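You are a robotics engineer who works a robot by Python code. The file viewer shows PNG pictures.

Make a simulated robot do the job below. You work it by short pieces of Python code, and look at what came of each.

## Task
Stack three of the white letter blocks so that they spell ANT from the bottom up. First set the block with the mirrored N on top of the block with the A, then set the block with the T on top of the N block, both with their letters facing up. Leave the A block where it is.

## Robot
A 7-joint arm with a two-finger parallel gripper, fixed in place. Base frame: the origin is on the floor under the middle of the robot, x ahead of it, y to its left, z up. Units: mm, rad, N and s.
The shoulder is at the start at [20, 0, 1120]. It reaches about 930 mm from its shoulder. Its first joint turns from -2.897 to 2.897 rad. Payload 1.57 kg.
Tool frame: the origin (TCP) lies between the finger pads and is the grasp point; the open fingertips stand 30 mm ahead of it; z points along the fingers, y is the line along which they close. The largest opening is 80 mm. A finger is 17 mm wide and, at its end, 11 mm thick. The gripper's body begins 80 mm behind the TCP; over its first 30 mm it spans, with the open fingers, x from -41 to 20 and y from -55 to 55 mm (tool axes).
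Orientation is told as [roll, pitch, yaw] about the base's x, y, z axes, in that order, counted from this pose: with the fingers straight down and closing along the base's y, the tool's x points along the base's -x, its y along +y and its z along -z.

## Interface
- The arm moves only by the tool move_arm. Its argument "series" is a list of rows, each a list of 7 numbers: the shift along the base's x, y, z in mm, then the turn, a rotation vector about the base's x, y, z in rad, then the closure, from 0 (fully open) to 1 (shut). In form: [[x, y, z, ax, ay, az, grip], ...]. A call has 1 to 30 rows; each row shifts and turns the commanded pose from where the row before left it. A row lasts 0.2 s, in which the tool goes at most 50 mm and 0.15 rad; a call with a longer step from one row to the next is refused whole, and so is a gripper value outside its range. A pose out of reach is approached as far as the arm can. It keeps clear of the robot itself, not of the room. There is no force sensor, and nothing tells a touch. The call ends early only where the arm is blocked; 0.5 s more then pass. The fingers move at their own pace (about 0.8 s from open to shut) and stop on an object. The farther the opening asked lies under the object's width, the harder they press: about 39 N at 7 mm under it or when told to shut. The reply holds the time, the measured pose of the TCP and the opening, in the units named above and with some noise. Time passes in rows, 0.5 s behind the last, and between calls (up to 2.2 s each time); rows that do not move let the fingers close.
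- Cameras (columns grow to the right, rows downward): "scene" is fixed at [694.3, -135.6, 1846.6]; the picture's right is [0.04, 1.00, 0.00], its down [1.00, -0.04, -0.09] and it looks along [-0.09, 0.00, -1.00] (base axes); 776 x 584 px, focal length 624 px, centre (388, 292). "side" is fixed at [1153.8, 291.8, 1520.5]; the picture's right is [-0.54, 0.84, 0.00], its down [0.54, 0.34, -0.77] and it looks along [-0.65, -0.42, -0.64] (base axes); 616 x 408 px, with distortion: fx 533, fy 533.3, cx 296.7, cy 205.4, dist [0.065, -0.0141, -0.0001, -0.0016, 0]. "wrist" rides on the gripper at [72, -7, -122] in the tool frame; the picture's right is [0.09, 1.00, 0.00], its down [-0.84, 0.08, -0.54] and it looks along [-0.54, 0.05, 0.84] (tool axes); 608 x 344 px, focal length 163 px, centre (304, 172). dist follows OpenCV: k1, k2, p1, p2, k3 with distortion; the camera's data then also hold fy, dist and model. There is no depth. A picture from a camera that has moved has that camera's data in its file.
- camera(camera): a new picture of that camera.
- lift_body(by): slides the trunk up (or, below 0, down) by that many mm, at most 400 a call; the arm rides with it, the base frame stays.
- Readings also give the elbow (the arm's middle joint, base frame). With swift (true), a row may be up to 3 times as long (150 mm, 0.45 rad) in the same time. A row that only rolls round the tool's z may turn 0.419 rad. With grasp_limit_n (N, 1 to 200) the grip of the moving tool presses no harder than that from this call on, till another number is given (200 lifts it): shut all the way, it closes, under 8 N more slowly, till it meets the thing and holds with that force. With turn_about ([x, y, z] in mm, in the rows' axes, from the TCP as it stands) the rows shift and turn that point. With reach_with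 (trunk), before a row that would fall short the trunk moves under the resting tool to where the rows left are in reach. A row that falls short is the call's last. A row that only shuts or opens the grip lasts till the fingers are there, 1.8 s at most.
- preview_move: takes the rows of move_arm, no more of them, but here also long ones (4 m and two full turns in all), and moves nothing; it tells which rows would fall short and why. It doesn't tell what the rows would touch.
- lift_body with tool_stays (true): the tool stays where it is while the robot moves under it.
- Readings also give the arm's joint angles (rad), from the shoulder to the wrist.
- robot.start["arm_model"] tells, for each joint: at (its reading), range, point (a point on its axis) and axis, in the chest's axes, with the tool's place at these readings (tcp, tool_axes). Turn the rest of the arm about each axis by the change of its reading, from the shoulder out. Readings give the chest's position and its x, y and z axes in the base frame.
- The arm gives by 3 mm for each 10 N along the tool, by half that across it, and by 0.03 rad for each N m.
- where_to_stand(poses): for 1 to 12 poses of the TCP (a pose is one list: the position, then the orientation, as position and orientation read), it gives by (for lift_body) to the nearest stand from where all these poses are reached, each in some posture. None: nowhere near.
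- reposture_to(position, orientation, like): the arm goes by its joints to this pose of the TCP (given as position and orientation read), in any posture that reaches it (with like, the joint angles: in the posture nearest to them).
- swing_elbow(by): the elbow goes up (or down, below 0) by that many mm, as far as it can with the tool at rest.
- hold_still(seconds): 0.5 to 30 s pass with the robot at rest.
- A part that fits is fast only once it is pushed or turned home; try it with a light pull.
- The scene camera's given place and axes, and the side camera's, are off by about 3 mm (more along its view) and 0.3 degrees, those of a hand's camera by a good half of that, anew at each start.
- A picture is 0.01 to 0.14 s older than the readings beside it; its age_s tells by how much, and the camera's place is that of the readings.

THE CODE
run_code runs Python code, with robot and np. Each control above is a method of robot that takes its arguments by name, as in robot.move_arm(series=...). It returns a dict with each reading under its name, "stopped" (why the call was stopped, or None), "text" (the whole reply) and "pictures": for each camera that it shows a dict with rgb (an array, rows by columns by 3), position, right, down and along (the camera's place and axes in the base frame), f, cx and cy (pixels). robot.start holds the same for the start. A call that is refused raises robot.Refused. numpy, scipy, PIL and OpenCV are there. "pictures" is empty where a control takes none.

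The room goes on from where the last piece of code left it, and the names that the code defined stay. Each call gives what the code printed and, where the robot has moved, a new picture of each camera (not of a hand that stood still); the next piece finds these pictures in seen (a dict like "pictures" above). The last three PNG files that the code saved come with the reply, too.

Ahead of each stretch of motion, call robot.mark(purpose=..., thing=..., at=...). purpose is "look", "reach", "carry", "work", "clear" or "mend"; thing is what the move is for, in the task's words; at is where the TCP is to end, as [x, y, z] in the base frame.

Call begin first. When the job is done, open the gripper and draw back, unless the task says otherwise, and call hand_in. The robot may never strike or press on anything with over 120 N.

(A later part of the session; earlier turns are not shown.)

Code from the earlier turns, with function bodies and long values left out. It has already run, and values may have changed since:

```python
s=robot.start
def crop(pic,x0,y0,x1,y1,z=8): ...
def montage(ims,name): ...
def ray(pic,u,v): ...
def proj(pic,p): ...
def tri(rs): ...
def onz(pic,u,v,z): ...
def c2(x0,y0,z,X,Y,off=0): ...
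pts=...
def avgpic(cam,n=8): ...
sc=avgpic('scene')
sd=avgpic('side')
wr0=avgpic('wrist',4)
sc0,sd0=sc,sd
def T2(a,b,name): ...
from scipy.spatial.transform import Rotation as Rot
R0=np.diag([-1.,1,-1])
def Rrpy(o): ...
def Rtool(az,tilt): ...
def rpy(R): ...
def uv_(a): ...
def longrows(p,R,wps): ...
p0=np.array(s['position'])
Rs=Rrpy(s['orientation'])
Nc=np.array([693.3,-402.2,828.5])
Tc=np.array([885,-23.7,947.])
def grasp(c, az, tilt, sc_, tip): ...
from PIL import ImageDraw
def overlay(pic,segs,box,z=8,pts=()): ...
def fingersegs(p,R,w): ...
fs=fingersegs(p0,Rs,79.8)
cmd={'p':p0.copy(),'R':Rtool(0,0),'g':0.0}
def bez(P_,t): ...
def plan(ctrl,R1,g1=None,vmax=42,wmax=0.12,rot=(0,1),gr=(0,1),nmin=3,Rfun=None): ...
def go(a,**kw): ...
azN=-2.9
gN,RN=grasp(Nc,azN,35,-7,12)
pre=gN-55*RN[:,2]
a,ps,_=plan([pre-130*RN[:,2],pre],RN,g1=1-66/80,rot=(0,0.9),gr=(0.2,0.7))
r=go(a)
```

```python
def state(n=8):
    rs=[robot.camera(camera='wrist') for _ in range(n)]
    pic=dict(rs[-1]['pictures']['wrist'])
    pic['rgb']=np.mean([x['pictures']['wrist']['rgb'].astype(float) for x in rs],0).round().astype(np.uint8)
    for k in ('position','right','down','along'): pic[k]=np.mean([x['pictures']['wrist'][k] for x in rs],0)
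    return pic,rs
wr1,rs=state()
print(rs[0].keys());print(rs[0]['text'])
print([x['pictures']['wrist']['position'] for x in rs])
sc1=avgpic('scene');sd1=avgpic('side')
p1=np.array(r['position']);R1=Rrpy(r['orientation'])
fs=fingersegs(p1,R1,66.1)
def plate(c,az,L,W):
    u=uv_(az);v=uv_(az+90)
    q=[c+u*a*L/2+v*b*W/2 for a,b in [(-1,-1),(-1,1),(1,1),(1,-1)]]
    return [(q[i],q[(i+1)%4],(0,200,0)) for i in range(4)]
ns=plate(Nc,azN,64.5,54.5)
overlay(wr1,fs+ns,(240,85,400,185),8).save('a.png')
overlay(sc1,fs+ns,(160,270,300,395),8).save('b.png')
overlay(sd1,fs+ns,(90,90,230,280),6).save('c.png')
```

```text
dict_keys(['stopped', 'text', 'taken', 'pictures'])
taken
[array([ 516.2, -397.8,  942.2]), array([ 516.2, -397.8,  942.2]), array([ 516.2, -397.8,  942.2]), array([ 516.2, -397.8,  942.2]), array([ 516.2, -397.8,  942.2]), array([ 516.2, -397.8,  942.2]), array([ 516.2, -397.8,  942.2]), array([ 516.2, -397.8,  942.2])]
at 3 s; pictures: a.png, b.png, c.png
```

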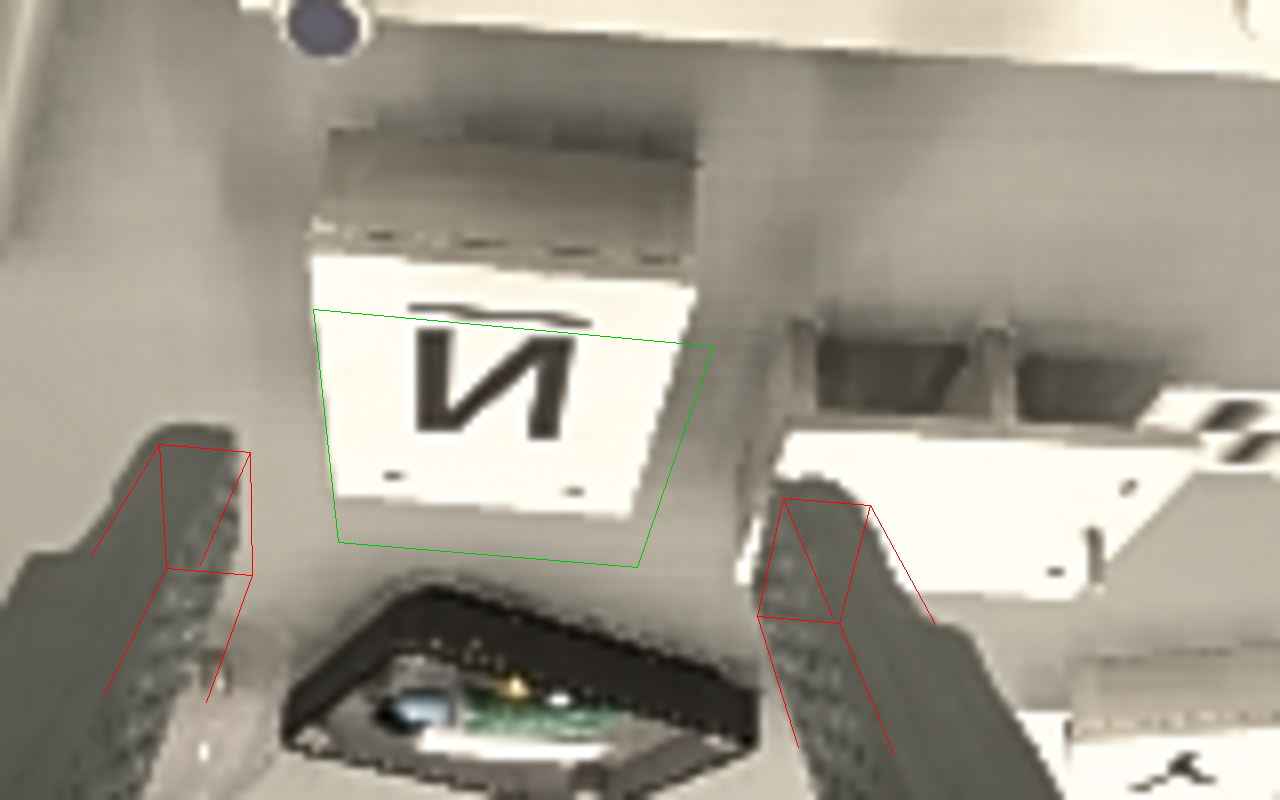

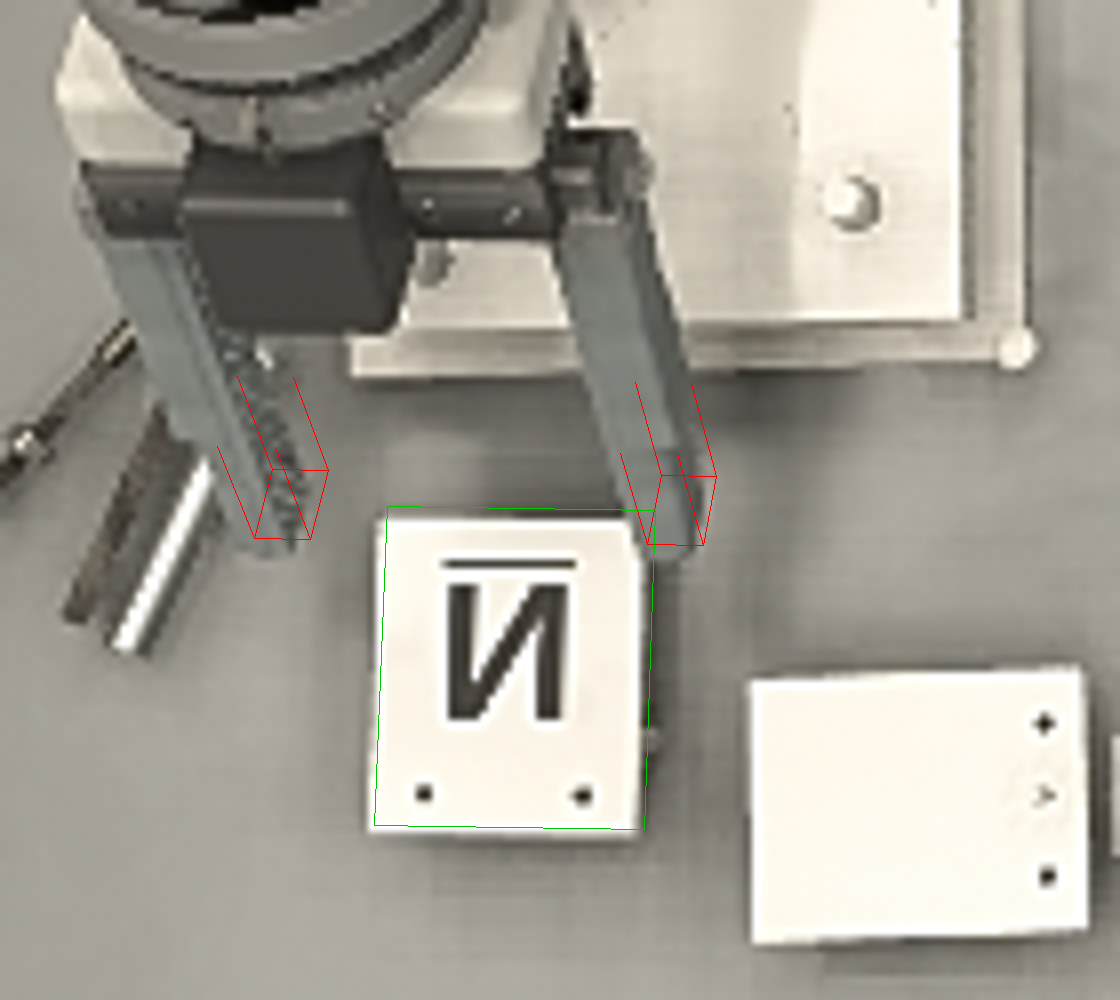

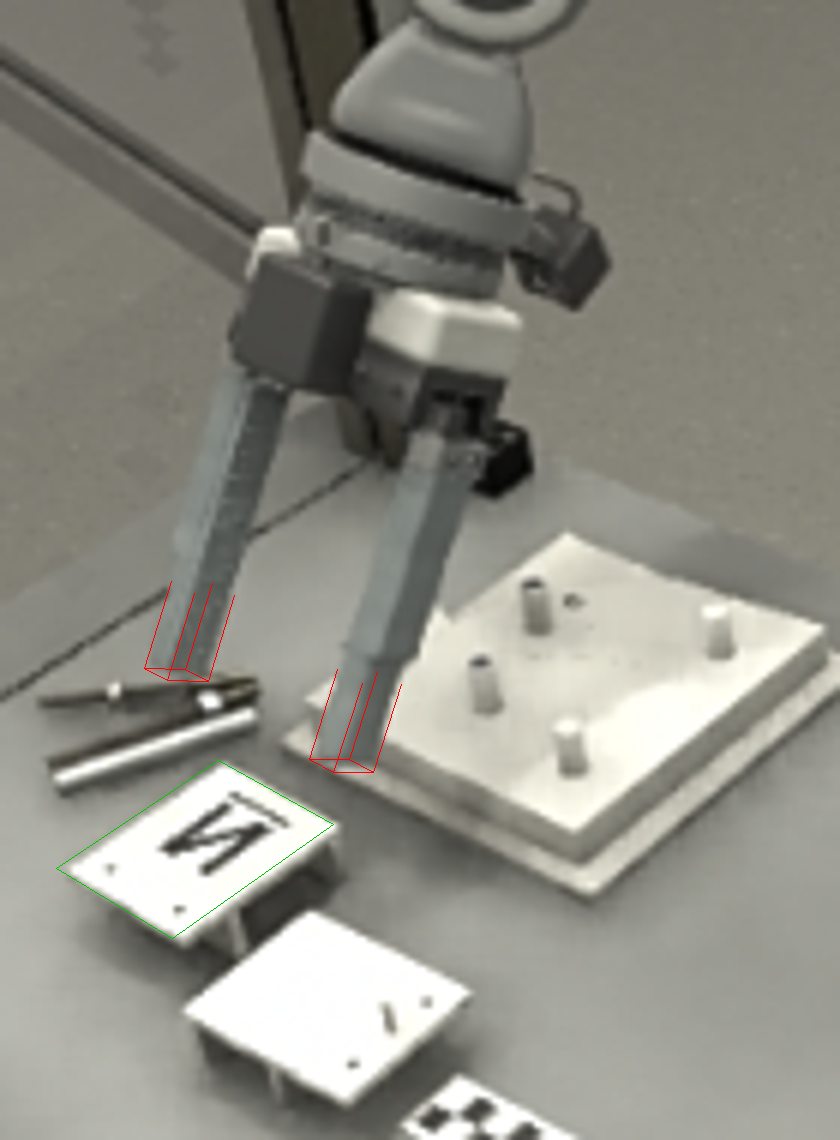

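```python
crop(wr1,250,20,450,170,6).save('a.png')
crop(sc,195,220,315,400,6).save('b.png')
crop(sd,95,170,245,290,8).save('c.png')
```

```text
at 3 s; pictures: a.png, b.png, c.png
```

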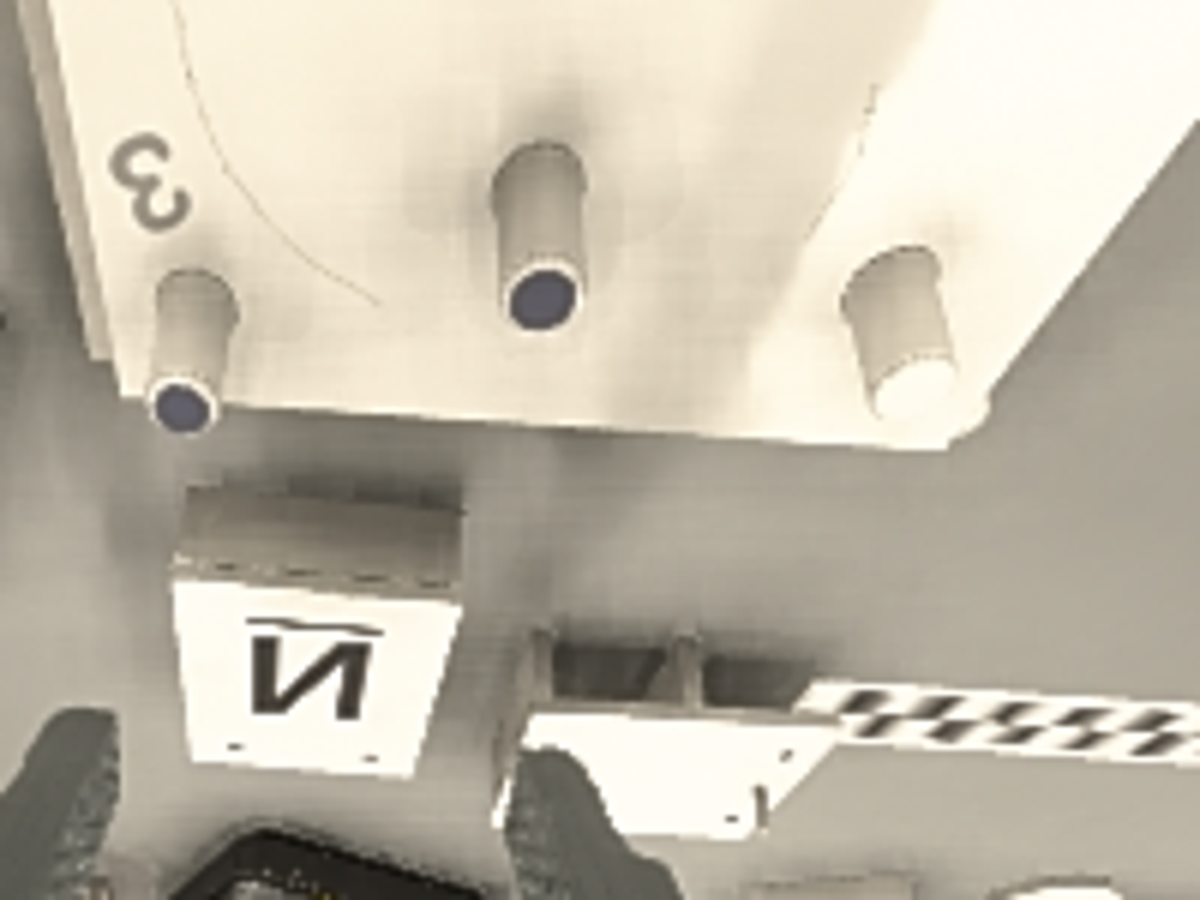

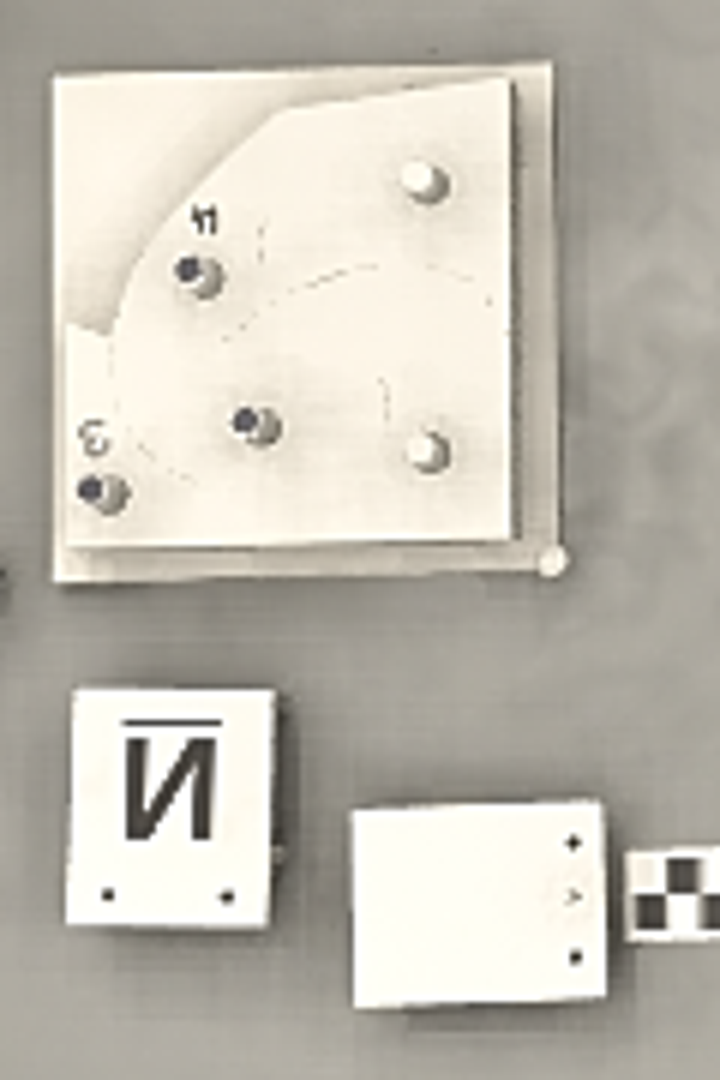

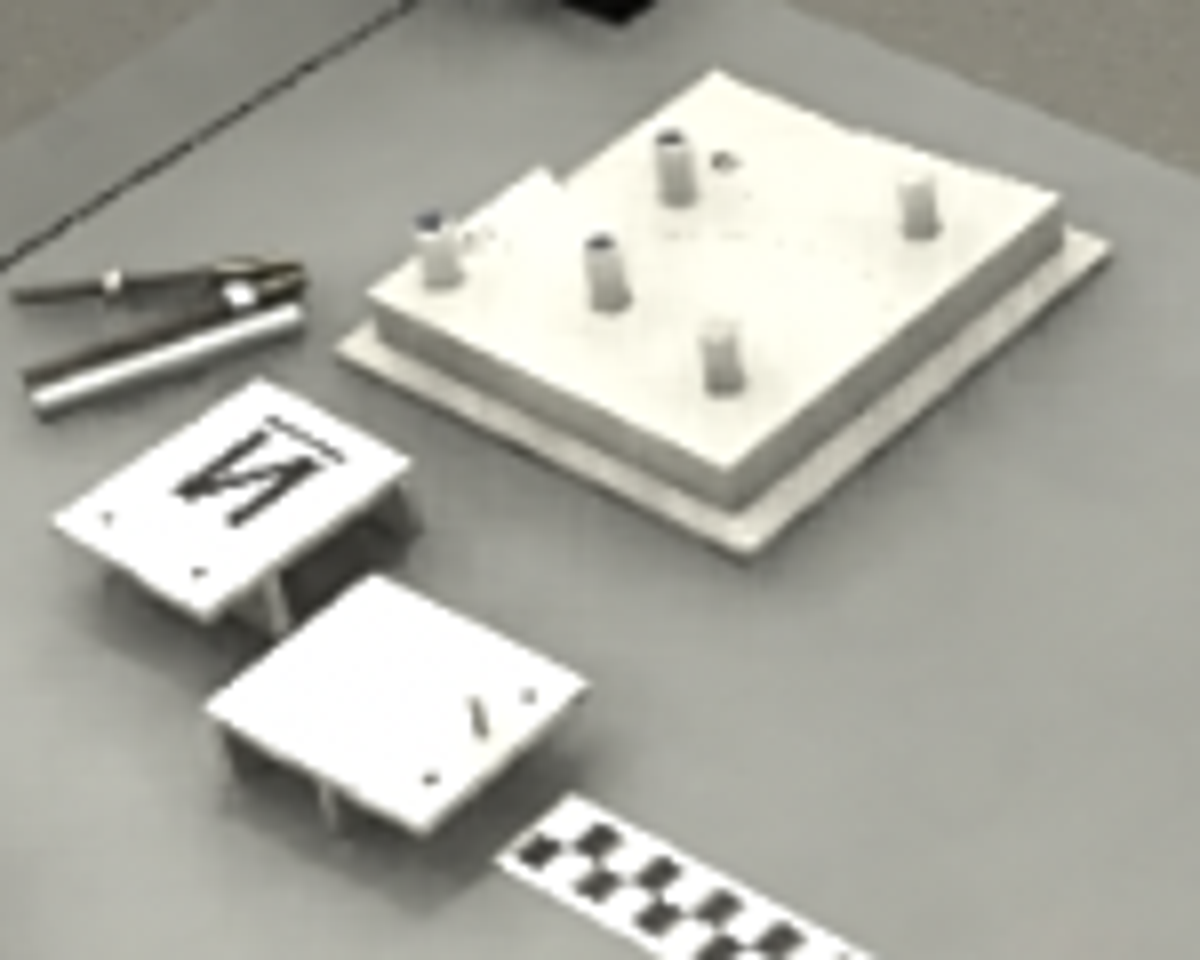

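```python
crop(wr0,255,150,375,230,10).save('a.png')
montage([crop(sc1,175,310,260,350,12)],'b.png')
montage([crop(sd1,105,180,170,225,14)],'c.png')
```

```text
at 3 s; pictures: a.png, b.png, c.png
```

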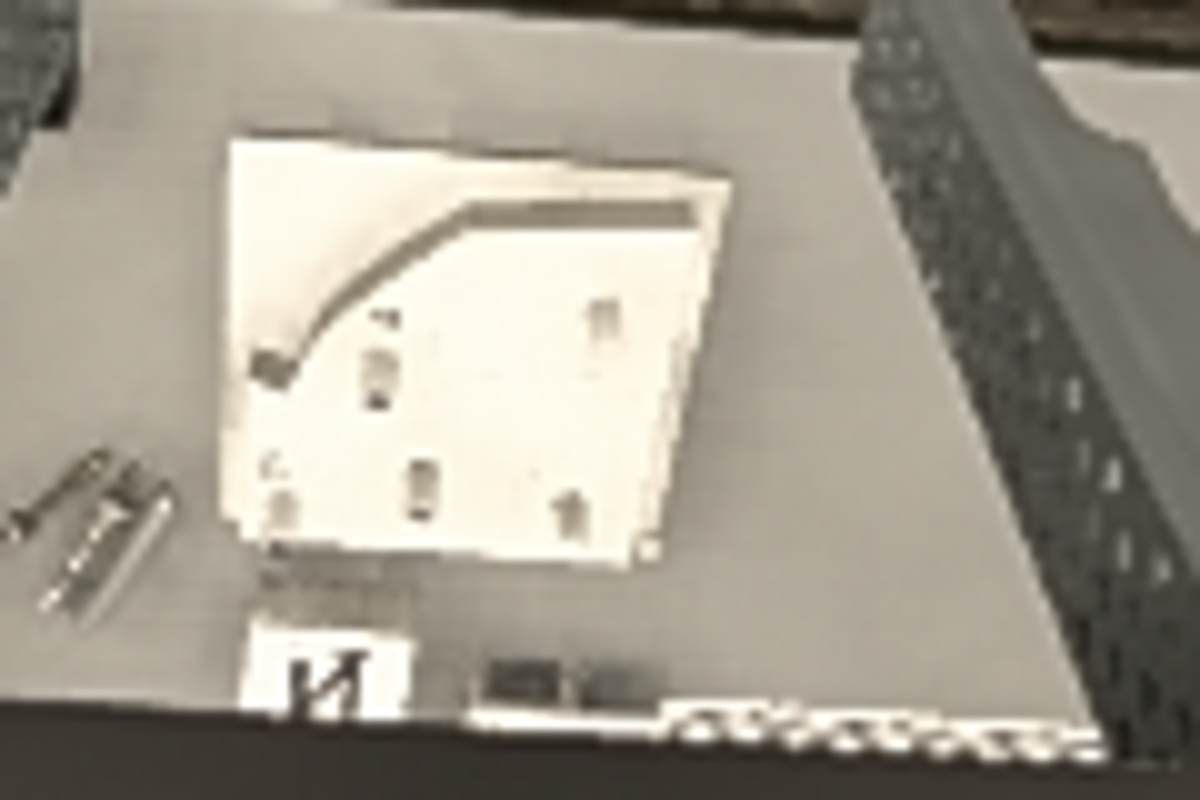

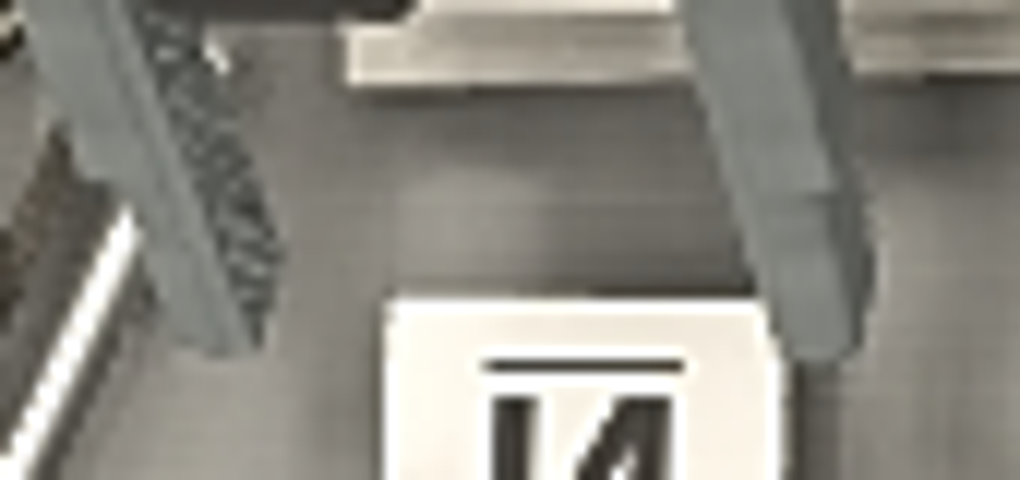

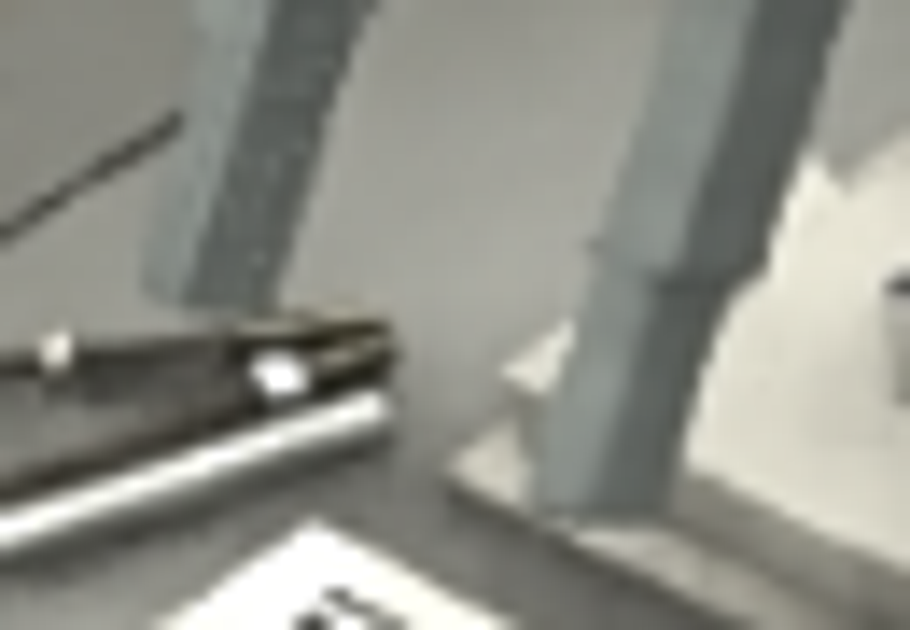

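```python
from scipy.optimize import least_squares
views={'sc':(sc0,0),'sd':(sd0,1),'w0':(wr0,2),'w1':(wr1,2)}
def corr(pic,x):
    q=dict(pic);M=np.array([pic['right'],pic['down'],pic['along']]).T
    U,_,Vt=np.linalg.svd(M);M=U@Vt
    q['position']=np.array(pic['position'])+M@x[:3];M2=M@Rot.from_rotvec(x[3:6]).as_matrix()
    q['right'],q['down'],q['along']=M2.T;return q
obs=[] # (name, view, uv, sigma)
for k,v in pts.items():
    for i,(a,b) in enumerate(v):
        sg=0.5 if i<4 else 0.3
        obs+= [(k+str(i),'sc',a,sg),(k+str(i),'sd',b,sg)]
W1=lambda X,Y:c2(250,20,6,X,Y);S_=lambda X,Y:c2(195,220,6,X,Y);D_=lambda X,Y:c2(95,170,8,X,Y);W0=lambda X,Y:c2(255,150,10,X,Y)
for i,uv in enumerate([(311,252),(697,287),(632,518),(336,494),(394,475),(574,491)]): obs.append(('N%d'%i,'w1',c2(240,85,8,*uv),0.5 if i<4 else 0.3))
def add(n,sg,**kw):
    for v,uv in kw.items(): obs.append((n,v,uv,sg))
add('peg1',0.35,w1=W1(183,408),sc=S_(90,490),sd=D_(429,221),w0=W0(277,548))
add('peg2',0.35,w1=W1(543,299),sc=S_(245,420),sd=D_(600,242),w0=W0(421,513))
add('peg3',0.35,sc=S_(187,269),sd=D_(670,137),w0=W0(378,402))
add('pb1',0.6,w1=W1(947,450),sc=S_(511,540),sd=D_(727,470),w0=W0(628,568))
add('pb2',0.6,w1=W1(121,397),sc=S_(68,547),sd=D_(366,293))
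add('pb3',0.6,sc=S_(510,78),sd=D_(1060,197),w0=W0(698,230))
add('pb4',0.6,sc=S_(54,75),sd=D_(716,68),w0=W0(229,138))
add('pb5',0.6,sc=S_(553,62),sd=D_(1113,243),w0=W0(733,181))
add('B0',0.5,w1=W1(529,714),sc=S_(351,810),sd=D_(373,573))
add('B4',0.3,w1=W1(786,755),sc=S_(573,842),sd=D_(529,696))
add('B5',0.3,w1=W1(732,819),sc=S_(575,957),sd=D_(431,778))
add('S0',0.5,w1=W1(815,680),sc=c2(290,345,6,55,100),sd=c2(145,260,8,170,71))
add('S1',0.5,sc=c2(290,345,6,57,192),sd=c2(145,260,8,94,137))
add('S2',0.5,sc=c2(460,345,6,960,71,660),sd=c2(280,330,8,954,236,560))
add('S3',0.5,sc=c2(460,345,6,963,162,660),sd=c2(280,330,8,888,329,560))
# known points: (view, 3D point, measured pixel offset from nominal projection, sigma)
known=[]
for sg in (-1,1):
    known.append(('sc',p0+Rs@[0,sg*45.4,30],(0.4,2.2),0.8))
    known.append(('sd',p0+Rs@[0,sg*45.4,30],(-0.2,-0.5),0.8))
    known.append(('sc',p1+R1@[0,sg*38.5,30],(-1.5,1.6),0.8))
    known.append(('sd',p1+R1@[0,sg*38.5,30],(0.6,-0.5),0.8))
    known.append(('w1',p1+R1@[0,sg*38.5,30],(-1.3,-3.2),0.7))
def BA(verbose=True):
    names=sorted({o[0] for o in obs})
    X0=np.array([tri([ray(views[v][0],*uv) for n,v,uv,_ in obs if n==nm])[0] for nm in names])
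    idx={n:i for i,n in enumerate(names)}
    wv=[v for v in views if views[v][1]==2]
    pri=np.r_[[3,3,5,.005,.005,.005]*2,[1.8,1.8,3,.003,.003,.003],[.4,.4,.4,.0015,.0015,.0015]*len(wv)]
    nc=len(pri)
    def cams(x):
        C={v:corr(p,x[6*c:6*c+6]) for v,(p,c) in views.items()}
        for i,v in enumerate(wv): C[v]=corr(C[v],x[18+6*i:24+6*i])
        return C
    def res(x):
        C=cams(x);X=x[nc:].reshape(-1,3);out=[x[:nc]/pri]
        for n,v,uv,sg in obs: out.append((proj(C[v],X[idx[n]])-uv)/sg)
        for v,p,off,sg in known: out.append((proj(C[v],p)-proj(views[v][0],p)-off)/sg)
        for grp,sg in [([n for n in names if n[0] in 'NA' and len(n)==2],0.5),([n for n in names if n[0]=='S'],0.3),([n for n in names if n[0]=='T' and len(n)==2],0.7)]:
            z=np.array([X[idx[n],2] for n in grp]);out.append((z-z.mean())/sg)
        return np.concatenate(out)
    so=least_squares(res,np.r_[np.zeros(nc),X0.ravel()],loss='soft_l1',f_scale=1.5,x_scale=np.r_[pri,np.ones(X0.size)])
    x=so.x;X=x[nc:].reshape(-1,3);C=cams(x)
    if verbose:
        print('cost',so.cost,len(so.fun));print((x[:nc]/pri).reshape(-1,6).round(1))
        for n,v,uv,sg in obs:
            e=proj(C[v],X[idx[n]])-uv
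            if np.abs(e).max()>2*sg: print('res',n,v,e.round(1))
        for v,p,off,sg in known: print(v,(proj(C[v],p)-proj(views[v][0],p)-off).round(1),end=' ')
        print()
    return x[:18].reshape(3,6),{n:X[i] for n,i in idx.items()},C
cx_,LM,C=BA()
for k in 'NAT':
    q=np.array([LM[k+str(i)] for i in range(6)]);print(k,q.round(1),'ctr',q[:4].mean(0).round(1),[np.linalg.norm(q[i]-q[(i+1)%4]).round(1) for i in range(4)],[np.degrees(np.arctan2(*(q[(i+1)%4]-q[i])[1::-1])).round(1) for i in range(4)])
for k in ['B0','B4','S0','S1','S2','S3','peg1','peg2']: print(k,LM[k].round(1))
```

```text
cost 16.36407201069966 246
[[-0.3  0.3 -0.1  1.   0.5 -0.6]
 [ 0.3 -0.  -0.7 -0.4 -0.1 -0.1]
 [ 0.2  1.7 -0.8 -1.5  1.2 -0.2]
 [ 0.2  0.3 -0.  -0.6  0.4 -0.1]
 [-0.2 -0.1 -0.1  0.1  0.1 -0. ]]
sc [-0.4 -0.1] sd [ 0.3 -0.2] sc [0.2 0.4] sd [-0.2 -0.6] w1 [ 0.9 -0.1] sc [-0.4  0.2] sd [ 0.2 -0.2] sc [0.2 0.5] sd [-0.3 -0.6] w1 [-0.1 -0.1] 
N [[ 658.6 -428.3  823.6]
 [ 660.8 -374.3  823.6]
 [ 725.5 -376.5  823.3]
 [ 722.4 -431.1  823.6]
 [ 714.7 -419.9  823.6]
 [ 716.5 -387.8  823.5]] ctr [ 691.8 -402.5  823.5] [np.float64(54.0), np.float64(64.8), np.float64(54.7), np.float64(63.8)] [np.float64(87.7), np.float64(-1.9), np.float64(-93.2), np.float64(177.5)]
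A [[587.3 125.7 823.5]
 [627.  178.7 823.6]
 [671.1 145.8 823.6]
 [631.6  92.8 823.4]
 [600.8 125.7 823.5]
 [627.4 105.7 823.6]] ctr [629.2 135.7 823.5] [np.float64(66.2), np.float64(55.0), np.float64(66.1), np.float64(55.2)] [np.float64(53.2), np.float64(-36.7), np.float64(-126.7), np.float64(143.4)]
T [[873.  -63.3 942.3]
 [841.8 -18.3 942.5]
 [894.2  18.6 943. ]
 [925.8 -26.2 943. ]
 [877.2 -50.2 942.7]
 [911.8 -26.2 942.6]] ctr [883.7 -22.3 942.7] [np.float64(54.7), np.float64(64.1), np.float64(54.8), np.float64(64.5)] [np.float64(124.8), np.float64(35.2), np.float64(-54.8), np.float64(-144.9)]
B0 [ 694.3 -354.3  823.3]
B4 [ 704.8 -293.9  823.3]
S0 [ 707.5 -283.   800.4]
S1 [ 732.6 -282.9  800.4]
S2 [712.3  68.7 800.4]
S3 [737.3  68.3 800.4]
peg1 [ 605.9 -418.6  841.6]
peg2 [ 588.6 -377.   841.8]
at 3 s; pictures: none, as the robot has not moved
```

```python
Nc=np.array([691.8,-402.5,823.5]);azN=-2.5
Ac=np.array([629.2,135.7,823.5]);azA=53.3
Tc=np.array([883.7,-22.3,942.7]);azT=35.2
gN,RN=grasp(Nc,azN,35,-7,12)
off=np.array([0.2,1.2,-0.8])  # measured minus commanded
a,ps,_=plan([gN-off+[0,-0.3,0]],RN,vmax=20,nmin=4)
print(gN,a.round(3))
robot.mark(purpose='reach',thing='block with the mirrored N',at=gN.round(1).tolist())
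r=go(a)
wr2=r['pictures'].get('wrist') or state(3)[0]
crop(wr2,230,90,400,210,7).save('a.png')
crop(avgpic('scene',3),170,300,300,400,8).save('b.png')
crop(avgpic('side',3),90,190,190,290,8).save('c.png')
```

```text
[ 674.49211311 -401.74432134  835.7447368 ] [[ 1.6560e+00 -1.9500e-01 -2.7360e+00 -0.0000e+00  0.0000e+00  0.0000e+00
   1.7500e-01]
 [ 4.9670e+00 -5.8600e-01 -8.2090e+00  0.0000e+00 -0.0000e+00  1.0000e-03
   1.7500e-01]
 [ 8.2780e+00 -9.7700e-01 -1.3681e+01  0.0000e+00 -0.0000e+00  2.0000e-03
   1.7500e-01]
 [ 8.2780e+00 -9.7700e-01 -1.3681e+01  0.0000e+00 -0.0000e+00  2.0000e-03
   1.7500e-01]
 [ 4.9670e+00 -5.8600e-01 -8.2090e+00  0.0000e+00  0.0000e+00  1.0000e-03
   1.7500e-01]
 [ 1.6560e+00 -1.9500e-01 -2.7360e+00 -0.0000e+00  0.0000e+00  0.0000e+00
   1.7500e-01]]
clock: 4.5
position: [675.2, -404.0, 836.2]
orientation: [0.001, -0.61, -0.042]
width: 66.1
joint angles: [0.782, 1.337, 0.344, 0.834, 0.124, 0.515, -0.831]
elbow: [278.9, -243.6, 1172.9]
joints allow a turn about the tool's z of: [4.189, -2.618]
trunk travel left (down, up): [-300.0, 180.0]
chest position: [0.2, 0.5, 1119.9]
chest axes: [[1.0, 0.0, -0.0001], [0.0, 1.0, 0.0], [0.0001, 0.0, 1.0]]
cmd [ 674.3 -403.2  836.5] [ 0.    -0.611 -0.044] stopped None
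at 4 s; pictures: scene, wrist, side, a.png, b.png, c.png
```

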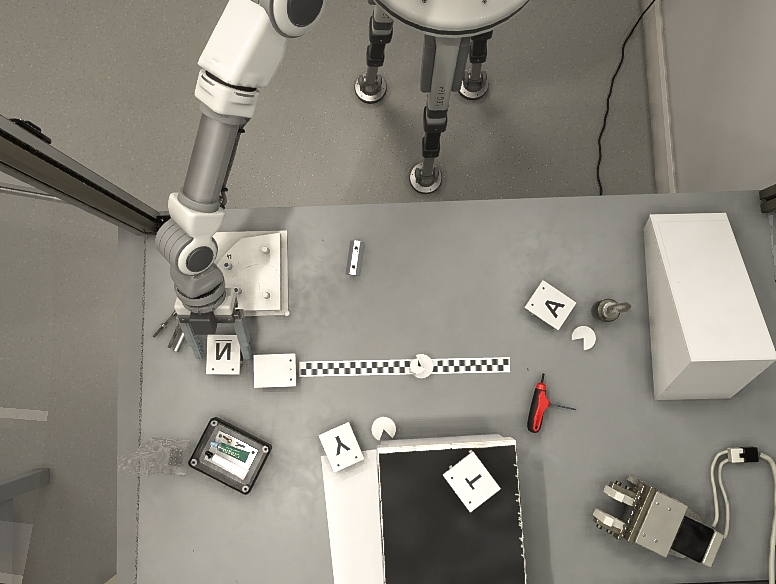

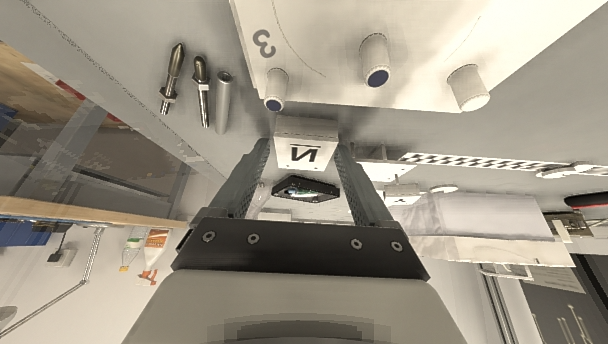

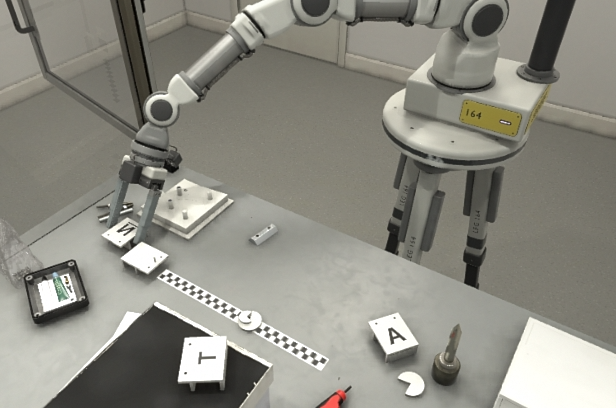

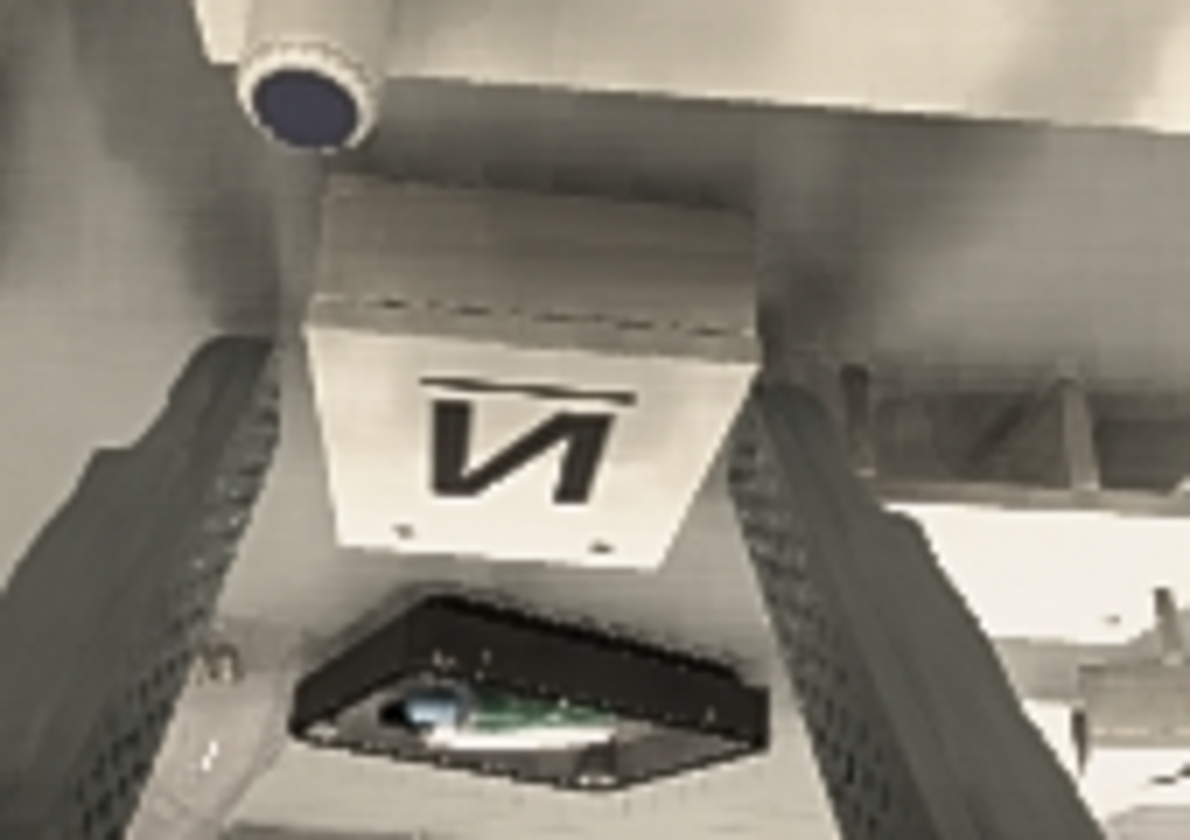

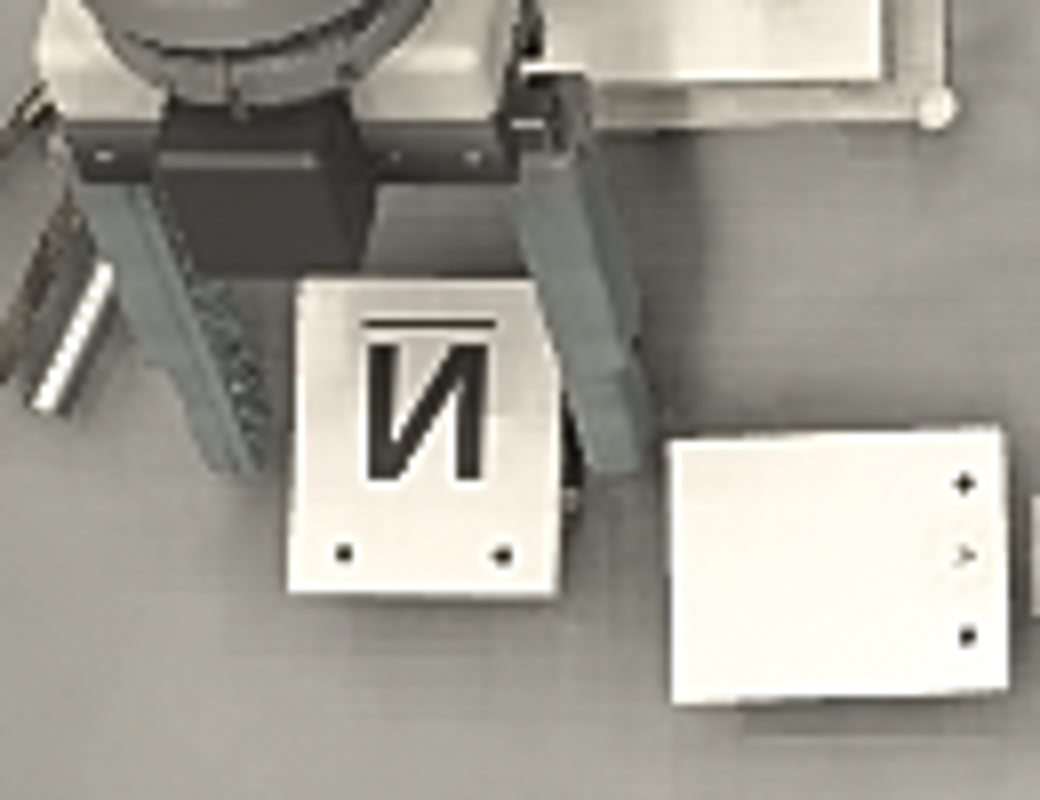

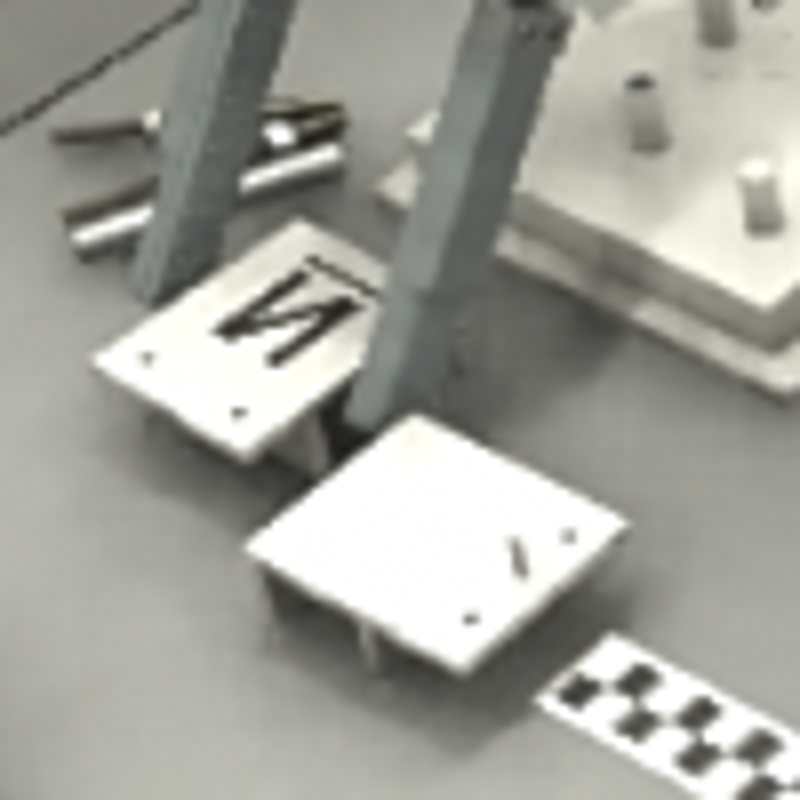

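```python
views['w2']=(wr2,2)
for i,uv in enumerate([(305,324),(760,368),(661,570),(338,546),(403,531),(601,548)]): obs.append(('N%d'%i,'w2',c2(230,90,7,*uv),0.5 if i<4 else 0.3))
obs.append(('peg1','w2',c2(230,90,7,306,107),0.5))
cx_,LM,C=BA()
def rep():
    for k in 'NAT':
        q=np.array([LM[k+str(i)] for i in range(6)]);print(k,'ctr',q[:4].mean(0).round(1),[float(np.linalg.norm(q[i]-q[(i+1)%4]).round(1)) for i in range(4)],[float(np.degrees(np.arctan2(*(q[(i+1)%4]-q[i])[1::-1])).round(1)) for i in range(4)])
    print(LM['S0'].round(1))
rep()
robot.mark(purpose='reach',thing='block with the mirrored N',at=gN.round(1).tolist())
r=go([[0,0,0,0,0,0,1.0]],grasp_limit_n=25)
wr3=state(4)[0];p3=np.array(r['position']);R3=Rrpy(r['orientation'])
crop(wr3,230,90,400,210,7).save('a.png')
crop(avgpic('scene',3),170,300,300,400,8).save('b.png')
```

```text
cost 22.113256264941867 266
[[-0.4  0.2 -0.1  0.9  0.5 -0.5]
 [ 0.2  0.  -0.7 -0.4 -0.1  0. ]
 [ 0.7  2.1 -0.7 -0.9  0.7 -0.3]
 [ 0.1  0.4 -0.  -0.7  0.1 -0. ]
 [-1.6 -1.  -0.8  0.4 -0.5 -0.1]
 [ 1.9  0.9  0.7 -0.1  0.8 -0. ]]
sc [-0.5 -0.1] sd [ 0.2 -0.2] sc [0.3 0.4] sd [-0.1 -0.6] w1 [ 1.  -0.1] sc [-0.5  0.2] sd [ 0.1 -0.2] sc [0.3 0.5] sd [-0.2 -0.6] w1 [-0.1 -0.1] 
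N ctr [ 691.7 -402.8  823.4] [54.1, 64.6, 54.9, 63.9] [87.5, -2.0, -93.2, 177.3]
A ctr [629.5 135.7 823.4] [66.2, 55.0, 66.1, 55.2] [53.1, -36.7, -126.7, 143.4]
T ctr [883.9 -22.6 942.5] [54.7, 64.1, 54.8, 64.5] [124.8, 35.1, -54.9, -144.9]
[ 707.5 -283.2  800.2]
clock: 5.4
position: [675.2, -403.8, 836.1]
orientation: [0.001, -0.61, -0.042]
width: 52.8
joint angles: [0.782, 1.337, 0.344, 0.834, 0.124, 0.515, -0.831]
elbow: [278.9, -243.6, 1172.9]
joints allow a turn about the tool's z of: [4.189, -2.618]
trunk travel left (down, up): [-300.0, 180.0]
chest position: [0.1, 0.5, 1119.9]
chest axes: [[1.0, 0.0, 0.0], [0.0, 1.0, 0.0], [0.0, 0.0, 1.0]]
cmd [ 674.3 -403.2  836.5] [ 0.    -0.611 -0.044] stopped None
at 5 s; pictures: scene, wrist, side, a.png, b.png
```

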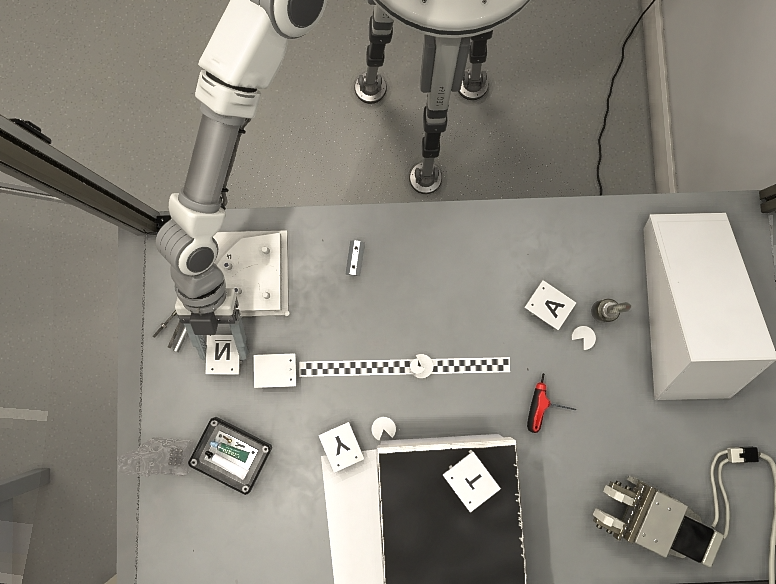

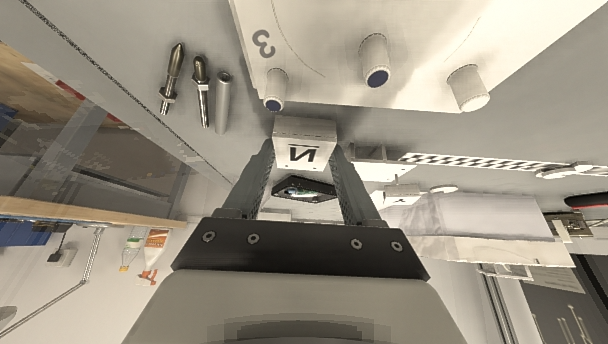

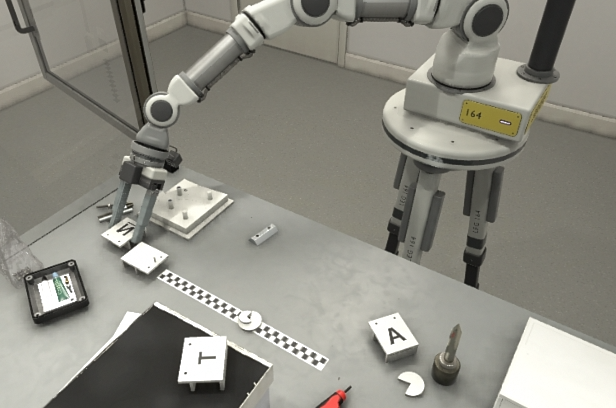

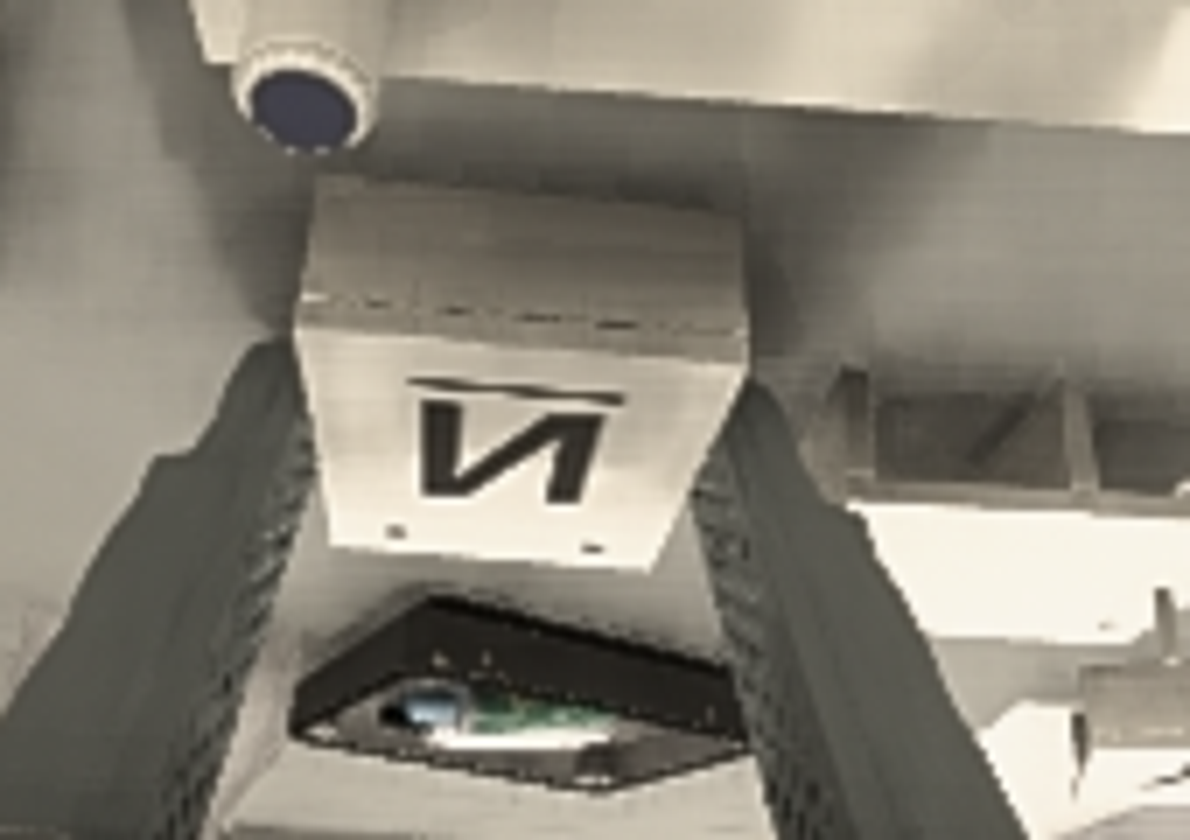

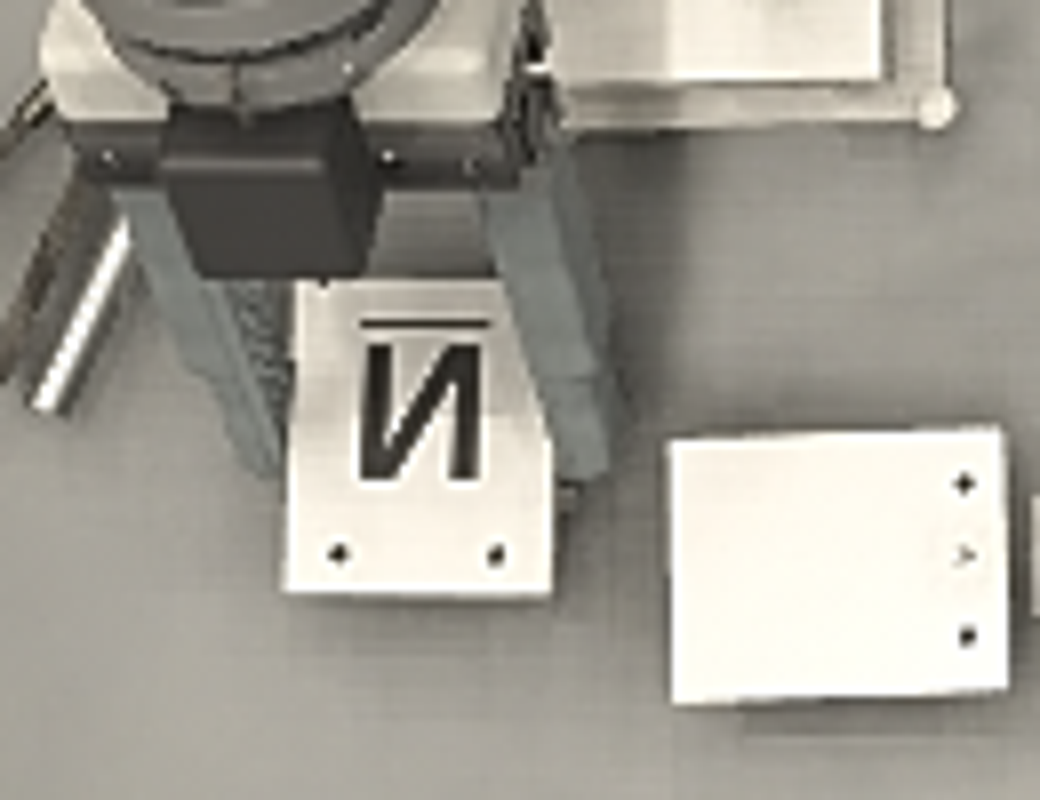

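```python
uA=uv_(azA);vA=uv_(azA+90)
Ac=np.array([629.4,135.7,823.4])
RNp=Rtool(azA,35)
# N top centre relative to TCP: 16.5 ahead, 12.7 below
Ntop=Ac+4*uA+[0,0,23.1]
plN=Ntop-16.5*uA+[0,0,12.7]
hov=plN+[0,0,14]
st=cmd['p']
a,ps,_=plan([st+[0,0,90],st+[0,10,110],hov+[-10,-60,70],hov+[0,0,60],hov],RNp,rot=(0.1,0.88),vmax=44)
print(len(a),np.round(ps),plN)
pv=robot.preview_move(series=a.tolist())['text'];print(pv)
if 'every row is in reach' in pv:
    robot.mark(purpose='carry',thing='block with the mirrored N',at=plN.round(1).tolist())
    r=go(a)
    wr4=state(4)[0];p4=np.array(r['position']);R4=Rrpy(r['orientation'])
    sc4=avgpic('scene',4);sd4=avgpic('side',4)
    crop(wr4,230,70,400,210,7).save('a.png')
    crop(sc4,490,240,620,360,8).save('b.png')
    crop(sd4,340,260,470,390,8).save('c.png')
```

```text
17 [[ 674. -403.  844.]
 [ 674. -401.  865.]
 [ 672. -383.  896.]
 [ 667. -344.  914.]
 [ 662. -302.  923.]
 [ 657. -260.  929.]
 [ 652. -217.  932.]
 [ 647. -174.  934.]
 [ 642. -130.  935.]
 [ 638.  -87.  934.]
 [ 633.  -44.  933.]
 [ 629.   -1.  930.]
 [ 626.   42.  925.]
 [ 623.   84.  916.]
 [ 622.  116.  900.]
 [ 622.  125.  880.]
 [ 622.  126.  873.]] [621.92968566 125.67780445 859.2       ]
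every row is in reach
clock: 9.2
position: [623.2, 126.6, 871.7]
orientation: [-0.002, -0.61, 0.931]
width: 52.8
joint angles: [0.387, 1.021, 0.628, 1.627, -0.028, 0.251, -1.021]
elbow: [325.3, -104.2, 1284.8]
joints allow a turn about the tool's z of: [4.887, -2.793]
trunk travel left (down, up): [-300.0, 180.0]
chest position: [0.2, 0.5, 1119.9]
chest axes: [[1.0, 0.0, -0.0001], [0.0, 1.0, 0.0], [0.0001, 0.0, 1.0]]
cmd [621.9 125.7 873.2] [ 0.    -0.611  0.93 ] stopped None
at 9 s; pictures: scene, wrist, side, a.png, b.png, c.png
```

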